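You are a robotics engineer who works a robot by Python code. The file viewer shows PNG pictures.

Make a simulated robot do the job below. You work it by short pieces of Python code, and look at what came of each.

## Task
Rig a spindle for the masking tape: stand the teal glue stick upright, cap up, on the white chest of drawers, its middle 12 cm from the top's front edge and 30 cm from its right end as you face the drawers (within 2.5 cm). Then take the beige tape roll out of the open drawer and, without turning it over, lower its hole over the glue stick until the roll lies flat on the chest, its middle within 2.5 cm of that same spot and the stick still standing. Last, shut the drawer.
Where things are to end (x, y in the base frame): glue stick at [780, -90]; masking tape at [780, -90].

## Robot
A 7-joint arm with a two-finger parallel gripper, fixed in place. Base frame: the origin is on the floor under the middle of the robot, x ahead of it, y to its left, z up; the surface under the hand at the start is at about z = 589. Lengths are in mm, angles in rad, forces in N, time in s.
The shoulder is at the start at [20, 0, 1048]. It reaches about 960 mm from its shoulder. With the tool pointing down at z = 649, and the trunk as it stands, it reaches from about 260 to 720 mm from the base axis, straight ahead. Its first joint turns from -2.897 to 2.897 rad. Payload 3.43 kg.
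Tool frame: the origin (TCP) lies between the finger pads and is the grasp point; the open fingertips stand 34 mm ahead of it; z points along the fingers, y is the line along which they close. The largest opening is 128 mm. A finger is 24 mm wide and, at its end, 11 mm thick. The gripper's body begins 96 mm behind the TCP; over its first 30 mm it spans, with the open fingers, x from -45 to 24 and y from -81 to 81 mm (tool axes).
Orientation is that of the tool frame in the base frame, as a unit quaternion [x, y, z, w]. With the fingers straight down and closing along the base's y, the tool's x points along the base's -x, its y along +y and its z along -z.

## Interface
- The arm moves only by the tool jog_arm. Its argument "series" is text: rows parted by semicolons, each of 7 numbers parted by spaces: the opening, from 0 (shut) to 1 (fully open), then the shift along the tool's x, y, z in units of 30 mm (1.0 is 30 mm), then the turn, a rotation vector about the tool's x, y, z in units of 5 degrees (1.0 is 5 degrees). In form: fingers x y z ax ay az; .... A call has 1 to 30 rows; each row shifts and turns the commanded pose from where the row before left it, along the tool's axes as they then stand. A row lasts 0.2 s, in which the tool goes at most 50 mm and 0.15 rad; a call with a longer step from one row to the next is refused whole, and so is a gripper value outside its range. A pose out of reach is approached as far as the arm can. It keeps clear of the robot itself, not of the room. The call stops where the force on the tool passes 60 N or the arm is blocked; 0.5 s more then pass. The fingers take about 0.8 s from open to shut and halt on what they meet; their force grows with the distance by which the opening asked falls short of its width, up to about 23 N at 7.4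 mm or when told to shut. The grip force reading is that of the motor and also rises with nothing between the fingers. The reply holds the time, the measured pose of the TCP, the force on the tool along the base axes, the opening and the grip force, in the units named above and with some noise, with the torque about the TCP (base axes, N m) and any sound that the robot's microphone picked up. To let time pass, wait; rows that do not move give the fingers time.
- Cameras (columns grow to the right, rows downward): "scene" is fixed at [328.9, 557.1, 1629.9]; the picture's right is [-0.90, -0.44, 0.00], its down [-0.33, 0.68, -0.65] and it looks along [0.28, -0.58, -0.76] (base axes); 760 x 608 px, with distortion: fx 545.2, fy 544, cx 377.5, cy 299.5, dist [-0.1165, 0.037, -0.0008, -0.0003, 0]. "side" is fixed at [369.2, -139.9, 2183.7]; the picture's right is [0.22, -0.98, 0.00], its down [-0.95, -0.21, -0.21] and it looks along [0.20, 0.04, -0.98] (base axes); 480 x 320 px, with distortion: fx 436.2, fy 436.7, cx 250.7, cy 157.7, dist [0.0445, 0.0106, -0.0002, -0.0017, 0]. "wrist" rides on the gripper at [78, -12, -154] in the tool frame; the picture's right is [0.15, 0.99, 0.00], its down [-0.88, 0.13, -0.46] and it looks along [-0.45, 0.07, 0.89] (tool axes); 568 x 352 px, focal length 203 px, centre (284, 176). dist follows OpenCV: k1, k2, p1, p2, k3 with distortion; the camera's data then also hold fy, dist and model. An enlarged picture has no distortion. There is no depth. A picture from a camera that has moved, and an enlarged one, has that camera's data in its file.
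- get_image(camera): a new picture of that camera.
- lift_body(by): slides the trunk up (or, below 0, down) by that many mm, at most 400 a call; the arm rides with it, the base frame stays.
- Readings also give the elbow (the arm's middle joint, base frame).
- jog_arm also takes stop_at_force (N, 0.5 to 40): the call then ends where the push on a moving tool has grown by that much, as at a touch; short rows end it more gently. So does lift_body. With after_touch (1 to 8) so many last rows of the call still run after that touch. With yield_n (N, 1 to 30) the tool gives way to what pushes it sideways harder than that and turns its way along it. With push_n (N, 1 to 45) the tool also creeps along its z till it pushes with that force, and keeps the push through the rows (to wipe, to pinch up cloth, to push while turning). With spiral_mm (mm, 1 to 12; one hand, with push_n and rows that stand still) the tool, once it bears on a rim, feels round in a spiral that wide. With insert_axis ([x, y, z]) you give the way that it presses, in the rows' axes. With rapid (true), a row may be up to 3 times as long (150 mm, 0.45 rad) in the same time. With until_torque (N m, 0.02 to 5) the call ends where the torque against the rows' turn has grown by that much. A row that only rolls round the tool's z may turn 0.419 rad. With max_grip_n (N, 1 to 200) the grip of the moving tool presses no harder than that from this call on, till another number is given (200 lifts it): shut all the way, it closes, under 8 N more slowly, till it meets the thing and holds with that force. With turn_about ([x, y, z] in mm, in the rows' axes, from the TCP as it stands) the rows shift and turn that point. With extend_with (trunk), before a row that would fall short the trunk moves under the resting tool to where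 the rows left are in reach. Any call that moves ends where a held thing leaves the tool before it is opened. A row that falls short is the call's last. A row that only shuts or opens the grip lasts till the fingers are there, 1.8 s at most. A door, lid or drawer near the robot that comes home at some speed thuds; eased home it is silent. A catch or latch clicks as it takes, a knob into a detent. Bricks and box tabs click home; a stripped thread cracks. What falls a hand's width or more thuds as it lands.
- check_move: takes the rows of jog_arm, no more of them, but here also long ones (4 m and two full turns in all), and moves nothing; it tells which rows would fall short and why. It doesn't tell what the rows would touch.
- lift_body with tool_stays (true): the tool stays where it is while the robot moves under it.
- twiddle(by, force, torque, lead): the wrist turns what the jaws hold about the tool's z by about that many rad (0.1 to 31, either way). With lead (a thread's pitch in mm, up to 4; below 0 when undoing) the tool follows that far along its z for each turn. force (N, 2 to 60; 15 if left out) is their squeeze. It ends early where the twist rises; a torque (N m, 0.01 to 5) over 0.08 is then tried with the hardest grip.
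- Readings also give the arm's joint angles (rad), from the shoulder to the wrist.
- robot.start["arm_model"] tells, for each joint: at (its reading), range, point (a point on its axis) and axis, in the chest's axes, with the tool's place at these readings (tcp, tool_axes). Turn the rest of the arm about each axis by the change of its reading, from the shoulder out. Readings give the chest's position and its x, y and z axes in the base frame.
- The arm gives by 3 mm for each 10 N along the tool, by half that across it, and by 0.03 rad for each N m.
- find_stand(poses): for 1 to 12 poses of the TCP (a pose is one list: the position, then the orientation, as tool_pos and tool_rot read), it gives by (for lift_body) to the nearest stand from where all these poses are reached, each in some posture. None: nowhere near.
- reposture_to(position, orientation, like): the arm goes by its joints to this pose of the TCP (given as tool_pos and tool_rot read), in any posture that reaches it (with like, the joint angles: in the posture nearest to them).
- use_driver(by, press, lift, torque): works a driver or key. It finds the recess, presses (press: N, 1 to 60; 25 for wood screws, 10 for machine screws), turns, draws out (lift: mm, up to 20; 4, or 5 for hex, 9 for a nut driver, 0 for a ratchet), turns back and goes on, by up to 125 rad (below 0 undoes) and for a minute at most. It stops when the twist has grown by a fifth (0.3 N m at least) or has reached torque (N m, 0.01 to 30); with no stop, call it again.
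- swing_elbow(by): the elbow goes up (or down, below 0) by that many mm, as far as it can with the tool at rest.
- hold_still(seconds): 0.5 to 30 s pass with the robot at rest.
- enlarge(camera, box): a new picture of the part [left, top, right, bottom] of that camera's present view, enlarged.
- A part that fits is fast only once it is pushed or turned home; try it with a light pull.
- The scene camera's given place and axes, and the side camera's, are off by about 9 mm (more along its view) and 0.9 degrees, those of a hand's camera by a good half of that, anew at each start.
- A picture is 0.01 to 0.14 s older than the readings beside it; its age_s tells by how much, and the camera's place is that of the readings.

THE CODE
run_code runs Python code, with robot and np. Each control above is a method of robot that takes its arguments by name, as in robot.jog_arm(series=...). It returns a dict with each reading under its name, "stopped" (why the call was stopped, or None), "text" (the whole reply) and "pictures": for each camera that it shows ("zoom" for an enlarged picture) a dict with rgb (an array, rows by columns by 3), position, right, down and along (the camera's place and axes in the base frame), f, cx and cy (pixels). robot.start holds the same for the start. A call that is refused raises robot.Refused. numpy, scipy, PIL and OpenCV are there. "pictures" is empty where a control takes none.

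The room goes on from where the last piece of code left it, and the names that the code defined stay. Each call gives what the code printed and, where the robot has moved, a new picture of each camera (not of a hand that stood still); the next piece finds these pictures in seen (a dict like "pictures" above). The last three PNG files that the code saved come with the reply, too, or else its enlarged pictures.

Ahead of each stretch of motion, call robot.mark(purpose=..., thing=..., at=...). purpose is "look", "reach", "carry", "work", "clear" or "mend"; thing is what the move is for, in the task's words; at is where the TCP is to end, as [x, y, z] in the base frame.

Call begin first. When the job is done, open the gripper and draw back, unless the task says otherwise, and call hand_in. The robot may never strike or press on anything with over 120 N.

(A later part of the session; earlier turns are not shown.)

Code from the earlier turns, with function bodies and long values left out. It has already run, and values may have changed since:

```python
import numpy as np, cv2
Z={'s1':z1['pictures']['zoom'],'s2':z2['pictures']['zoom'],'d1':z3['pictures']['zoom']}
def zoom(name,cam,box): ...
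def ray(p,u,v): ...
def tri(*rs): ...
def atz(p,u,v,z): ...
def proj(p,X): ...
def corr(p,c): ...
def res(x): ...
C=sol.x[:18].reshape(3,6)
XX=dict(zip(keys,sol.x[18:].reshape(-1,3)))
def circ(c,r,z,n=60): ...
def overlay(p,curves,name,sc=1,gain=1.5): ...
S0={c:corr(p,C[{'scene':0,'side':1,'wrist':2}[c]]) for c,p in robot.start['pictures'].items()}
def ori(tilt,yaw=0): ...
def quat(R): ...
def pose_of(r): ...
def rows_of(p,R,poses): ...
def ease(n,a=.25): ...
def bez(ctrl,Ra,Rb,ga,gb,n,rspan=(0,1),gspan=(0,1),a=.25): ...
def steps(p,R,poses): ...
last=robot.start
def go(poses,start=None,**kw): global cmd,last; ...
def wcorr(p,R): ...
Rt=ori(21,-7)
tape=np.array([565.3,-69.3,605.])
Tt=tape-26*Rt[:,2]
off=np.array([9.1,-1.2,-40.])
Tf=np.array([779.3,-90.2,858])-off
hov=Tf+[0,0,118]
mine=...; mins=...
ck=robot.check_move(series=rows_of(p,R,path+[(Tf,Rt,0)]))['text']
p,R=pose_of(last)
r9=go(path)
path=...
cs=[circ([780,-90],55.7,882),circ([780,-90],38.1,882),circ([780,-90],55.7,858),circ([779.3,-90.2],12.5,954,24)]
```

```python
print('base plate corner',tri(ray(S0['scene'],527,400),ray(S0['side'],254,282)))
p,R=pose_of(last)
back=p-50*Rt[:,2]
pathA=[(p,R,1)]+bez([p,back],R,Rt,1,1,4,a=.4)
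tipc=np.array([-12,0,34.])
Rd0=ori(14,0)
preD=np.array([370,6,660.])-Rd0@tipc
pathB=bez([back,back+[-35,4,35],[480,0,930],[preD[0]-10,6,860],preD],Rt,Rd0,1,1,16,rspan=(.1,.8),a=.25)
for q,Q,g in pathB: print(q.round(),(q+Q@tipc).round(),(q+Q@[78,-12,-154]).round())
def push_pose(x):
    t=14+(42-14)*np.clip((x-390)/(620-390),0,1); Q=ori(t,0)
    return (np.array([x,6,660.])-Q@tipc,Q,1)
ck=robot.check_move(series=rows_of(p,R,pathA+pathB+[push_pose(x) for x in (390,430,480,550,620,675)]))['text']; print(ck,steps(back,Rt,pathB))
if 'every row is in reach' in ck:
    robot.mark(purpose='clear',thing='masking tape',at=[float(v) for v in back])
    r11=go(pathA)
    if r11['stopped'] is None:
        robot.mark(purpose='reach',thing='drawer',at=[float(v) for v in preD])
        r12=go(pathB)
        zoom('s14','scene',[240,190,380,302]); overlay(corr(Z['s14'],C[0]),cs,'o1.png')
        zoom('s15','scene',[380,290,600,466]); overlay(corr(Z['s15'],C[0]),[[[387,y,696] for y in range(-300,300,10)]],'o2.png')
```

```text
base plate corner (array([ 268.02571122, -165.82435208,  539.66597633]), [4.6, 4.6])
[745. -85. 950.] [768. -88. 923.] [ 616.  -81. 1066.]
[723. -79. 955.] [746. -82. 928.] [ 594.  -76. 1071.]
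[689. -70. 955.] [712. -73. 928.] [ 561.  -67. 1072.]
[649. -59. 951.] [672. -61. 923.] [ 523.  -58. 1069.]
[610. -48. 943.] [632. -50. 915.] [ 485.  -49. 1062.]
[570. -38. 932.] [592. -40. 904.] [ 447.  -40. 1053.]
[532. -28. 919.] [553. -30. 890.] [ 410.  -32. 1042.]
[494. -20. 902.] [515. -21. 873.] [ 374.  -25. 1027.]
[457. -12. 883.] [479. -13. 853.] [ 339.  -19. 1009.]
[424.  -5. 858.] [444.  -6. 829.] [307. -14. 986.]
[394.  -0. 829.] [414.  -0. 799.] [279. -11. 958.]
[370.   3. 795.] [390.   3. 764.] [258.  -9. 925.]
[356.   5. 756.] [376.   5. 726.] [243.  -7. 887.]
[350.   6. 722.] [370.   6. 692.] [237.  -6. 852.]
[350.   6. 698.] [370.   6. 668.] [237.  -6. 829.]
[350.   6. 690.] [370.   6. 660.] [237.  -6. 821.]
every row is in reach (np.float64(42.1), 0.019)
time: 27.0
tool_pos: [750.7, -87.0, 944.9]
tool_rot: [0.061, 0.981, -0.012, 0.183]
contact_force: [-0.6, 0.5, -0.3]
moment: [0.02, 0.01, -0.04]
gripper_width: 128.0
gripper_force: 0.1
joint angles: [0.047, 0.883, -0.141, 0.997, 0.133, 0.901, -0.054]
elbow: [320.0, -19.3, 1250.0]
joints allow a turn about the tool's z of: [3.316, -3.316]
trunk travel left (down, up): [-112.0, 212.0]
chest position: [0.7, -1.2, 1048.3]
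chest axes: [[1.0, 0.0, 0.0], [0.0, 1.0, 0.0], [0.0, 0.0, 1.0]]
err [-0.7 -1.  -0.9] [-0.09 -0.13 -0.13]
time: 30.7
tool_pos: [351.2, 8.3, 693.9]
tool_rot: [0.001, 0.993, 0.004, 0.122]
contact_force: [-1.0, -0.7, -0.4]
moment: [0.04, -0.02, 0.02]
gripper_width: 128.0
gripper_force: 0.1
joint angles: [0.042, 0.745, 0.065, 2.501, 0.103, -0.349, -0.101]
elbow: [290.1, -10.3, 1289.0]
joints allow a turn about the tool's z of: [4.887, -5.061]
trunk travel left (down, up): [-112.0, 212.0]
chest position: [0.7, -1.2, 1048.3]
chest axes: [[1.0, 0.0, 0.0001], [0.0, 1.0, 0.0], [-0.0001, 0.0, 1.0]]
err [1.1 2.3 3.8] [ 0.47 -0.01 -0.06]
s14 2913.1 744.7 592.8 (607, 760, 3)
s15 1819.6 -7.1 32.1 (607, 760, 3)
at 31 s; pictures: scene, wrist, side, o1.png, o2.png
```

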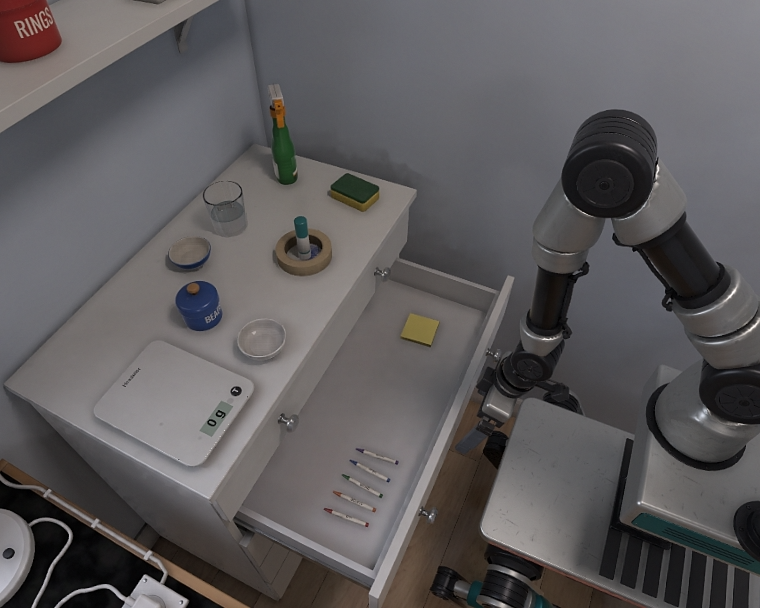

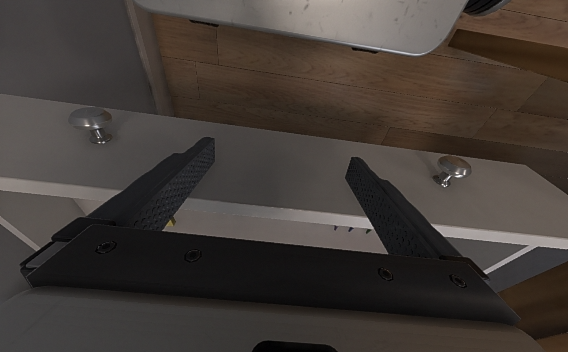

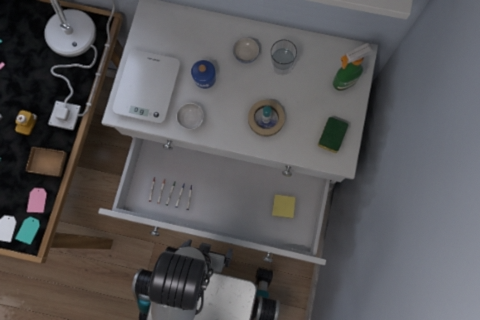

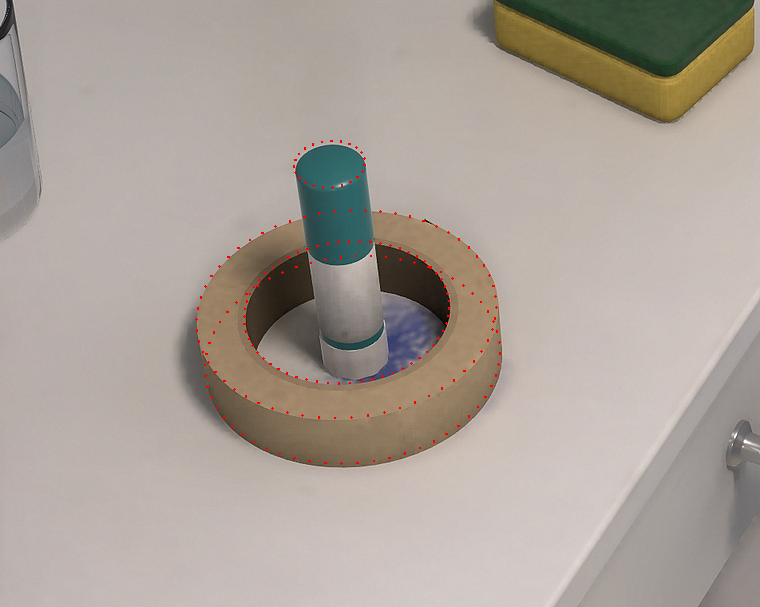

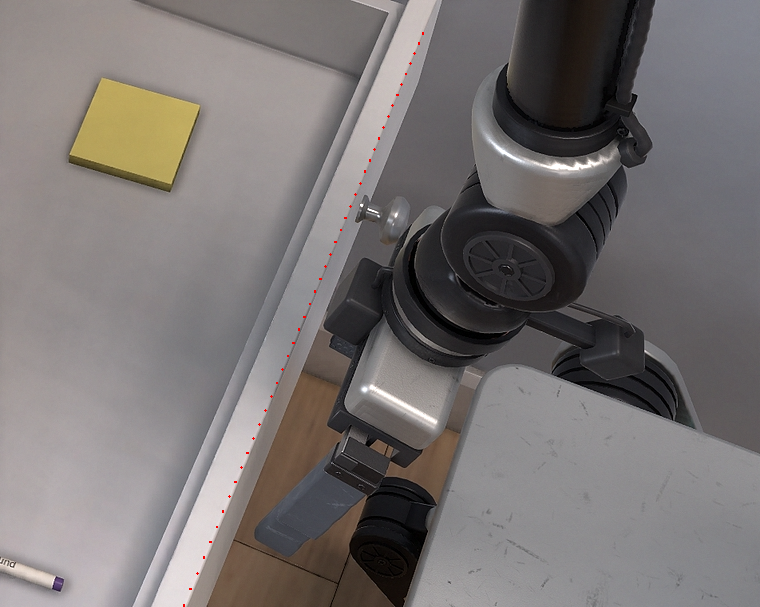

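```python
xs=[376,382,388,395,405,420,440,463,487,511,535,559,582,603,621,635,645,651]
robot.mark(purpose='work',thing='drawer',at=[float(v) for v in push_pose(667)[0]])
r13=go([push_pose(x) for x in xs])
p,R=pose_of(last); print('tip',p+R@tipc)
if r13['stopped'] is None and abs(r13['contact_force'][0])<25:
    r14=go([push_pose(x) for x in (655,659,662,665,667,669,671,673,675,677,679)],stop_at_force=12)
    p,R=pose_of(last); print('tip',p+R@tipc)
zoom('s16','scene',[180,400,360,580]); overlay(Z['s16'],[],'o1.png')
zoom('d6','side',[90,100,370,220]); overlay(Z['d6'],[],'o2.png',2)
```

```text
time: 34.9
tool_pos: [618.2, 5.1, 675.7]
tool_rot: [0.0, 0.935, -0.004, 0.355]
contact_force: [-2.8, -0.1, -0.6]
moment: [-0.05, 0.06, -0.02]
gripper_width: 127.9
gripper_force: 0.0
joint angles: [0.03, 1.04, 0.052, 1.909, 0.072, -0.536, -0.098]
elbow: [349.6, -8.0, 1197.1]
joints allow a turn about the tool's z of: [5.061, -5.061]
trunk travel left (down, up): [-112.0, 212.0]
chest position: [0.7, -1.2, 1048.3]
chest axes: [[1.0, 0.0, 0.0001], [0.0, 1.0, 0.0], [-0.0001, 0.0, 1.0]]
err [-1.1 -0.9 -1.5] [-0.43  0.42 -0.16]
tip [649.74110207   4.87981857 658.23259033]
time: 37.3
tool_pos: [634.7, 7.4, 677.2]
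tool_rot: [0.001, 0.935, 0.002, 0.356]
contact_force: [-1.2, 1.0, 0.0]
moment: [0.02, 0.01, 0.02]
gripper_width: 127.9
gripper_force: 0.0
joint angles: [0.035, 1.049, 0.058, 1.852, 0.065, -0.489, -0.093]
elbow: [353.0, -10.9, 1195.8]
joints allow a turn about the tool's z of: [5.061, -5.061]
trunk travel left (down, up): [-112.0, 212.0]
chest position: [0.7, -1.2, 1048.2]
chest axes: [[1.0, 0.0, 0.0], [0.0, 1.0, 0.0], [0.0, 0.0, 1.0]]
heard: click
stopped in row 9: the force on the tool changed by as much as was asked; the commanded pose now lies on the row's line, as far along as the tool got
err [-12.6   1.4  -0. ] [ 0.25  0.31 -0.02]
tip [666.2740195    7.46336279 659.7908852 ]
s16 1712.1 731.9 -317.8 (607, 760, 3)
d6 751.9 274.7 155.9 (320, 480, 3)
at 37 s; pictures: scene, wrist, side, o1.png, o2.png
```

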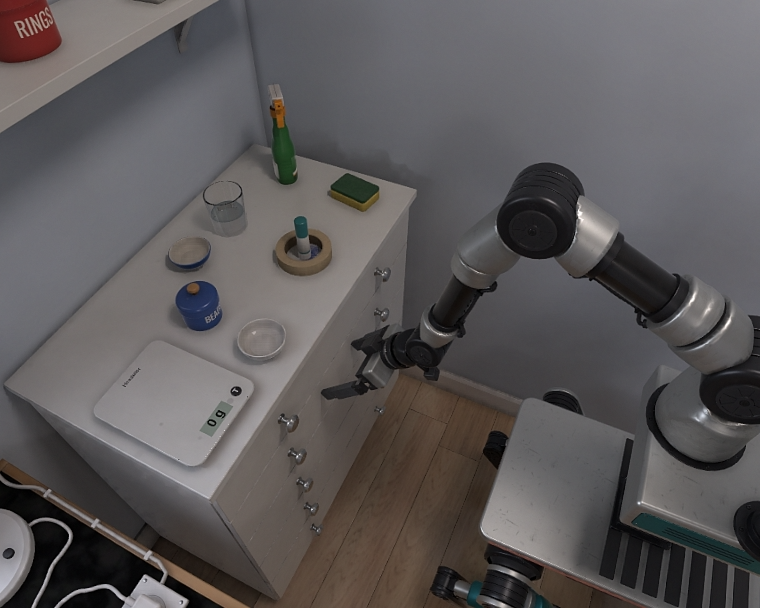

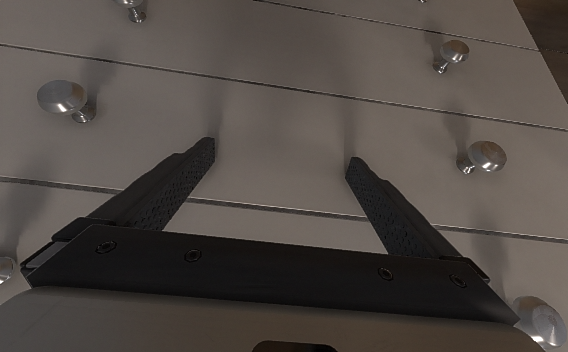

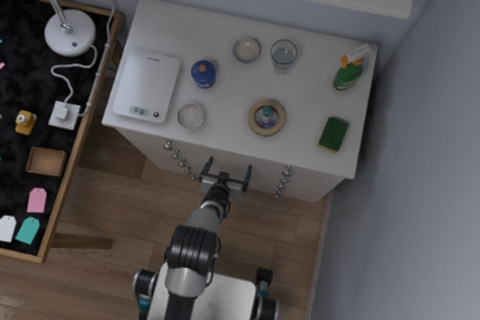

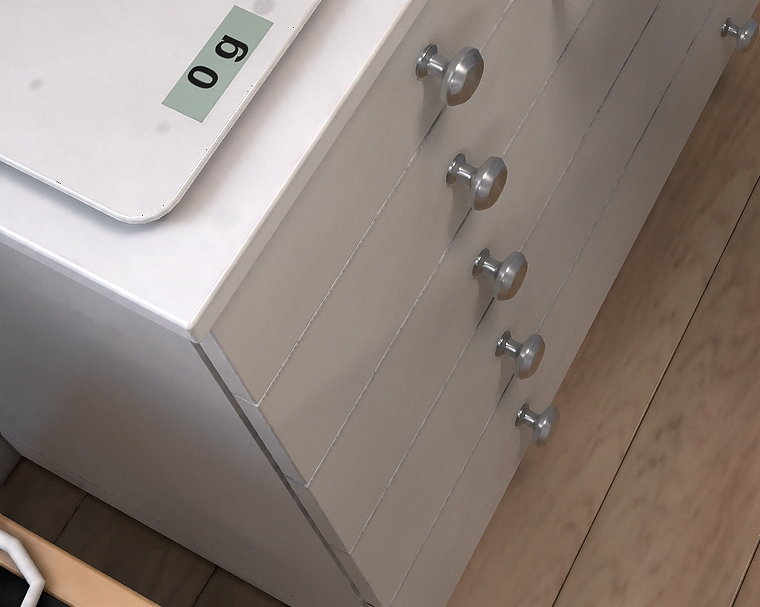

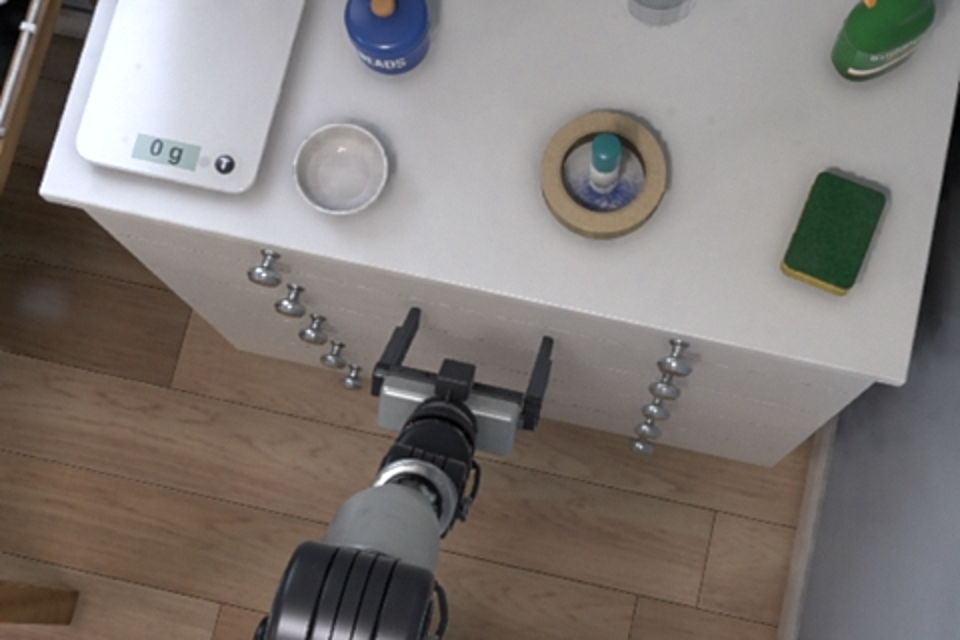

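```python
p,R=pose_of(last)
end=p+[-110,0,80]
robot.mark(purpose='clear',thing='drawer',at=[float(v) for v in end])
r15=go(bez([p,p+[-50,0,20],end],R,R,1,1,6,a=.4))
zoom('s17','scene',[240,190,380,302]); overlay(corr(Z['s17'],C[0]),cs,'o1.png')
zoom('s18','scene',[180,400,360,580]); overlay(Z['s18'],[],'o2.png')
q=corr(Z['s17'],C[0])
tc=np.mean([atz(q,u,v,882) for u,v in [(197,322),(498,305),(345,210),(350,420)]],0); sc=atz(q,331,166,954)
FR,FL=XX['topFR'],XX['topFL']; ey=(FL-FR)[:2]; ey/=np.linalg.norm(ey); ex=np.array([ey[1],-ey[0]])
for n,c in (('tape',tc),('stick',sc)): print(n,c.round(1),'from front',round((c-FR)[:2]@ex,1),'from right',round((c-FR)[:2]@ey,1))
```

```text
time: 39.1
tool_pos: [525.8, 6.7, 755.6]
tool_rot: [-0.003, 0.932, 0.001, 0.362]
contact_force: [-0.3, -1.6, -0.3]
moment: [-0.02, -0.03, -0.01]
gripper_width: 128.0
gripper_force: 0.0
joint angles: [0.052, 0.75, 0.07, 2.311, 0.049, -0.658, -0.079]
elbow: [289.7, -7.7, 1284.6]
joints allow a turn about the tool's z of: [5.061, -5.061]
trunk travel left (down, up): [-112.0, 212.0]
chest position: [0.7, -1.2, 1048.3]
chest axes: [[1.0, 0.0, 0.0], [0.0, 1.0, 0.0], [0.0, 0.0, 1.0]]
err [ 1.1 -0.7 -1.6] [-0.27 -0.77  0.39]
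s17 2913.1 744.7 592.8 (607, 760, 3)
s18 1712.1 731.9 -317.8 (607, 760, 3)
tape [779.2 -89.3 882. ] from front 123.7 from right 300.5
stick [778.3 -89.5 954. ] from front 122.8 from right 300.3
at 39 s; pictures: scene, wrist, side, o1.png, o2.png
```

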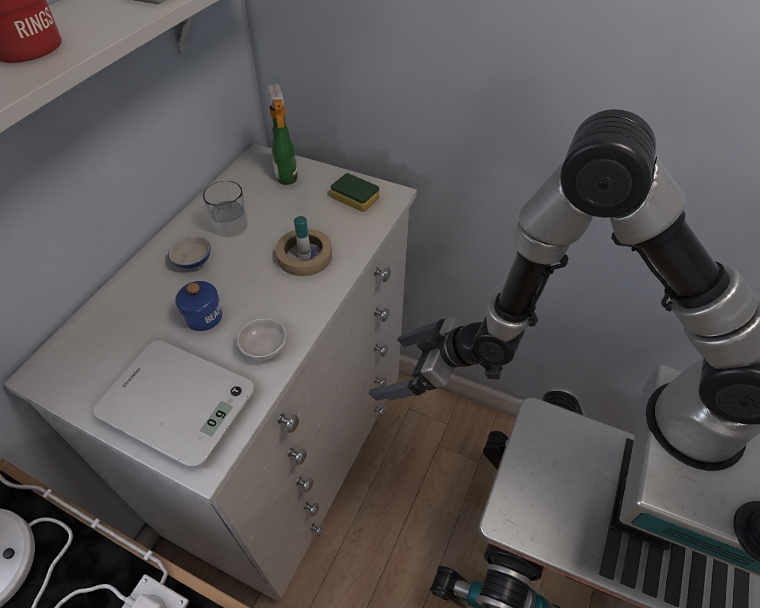

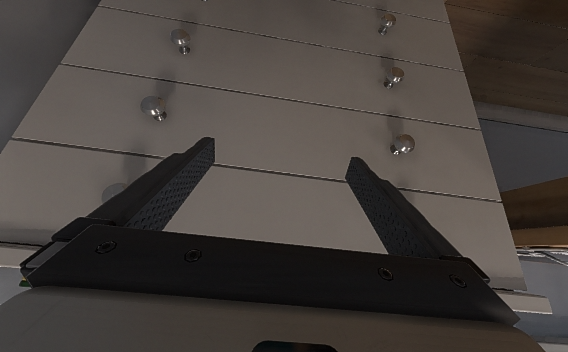

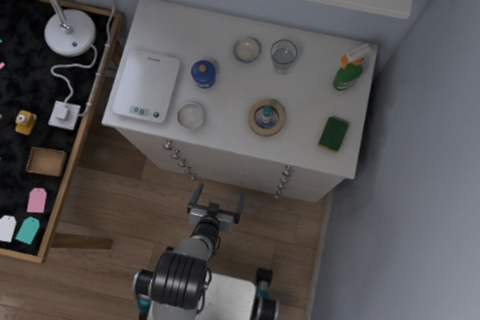

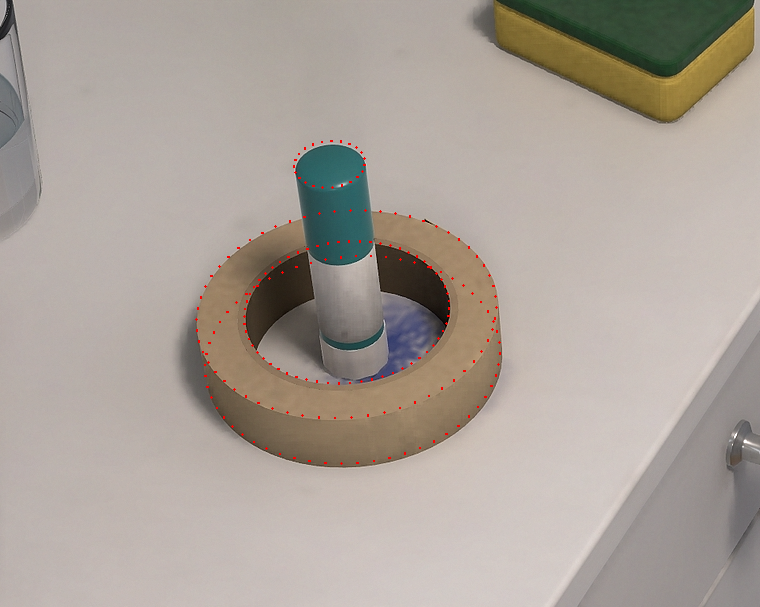

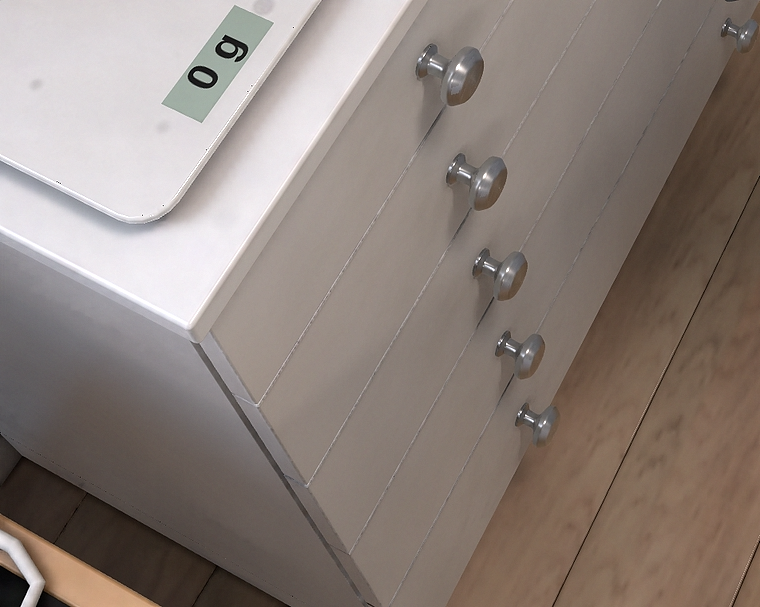

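Request:
hand_in()

```text
Handed in.
```

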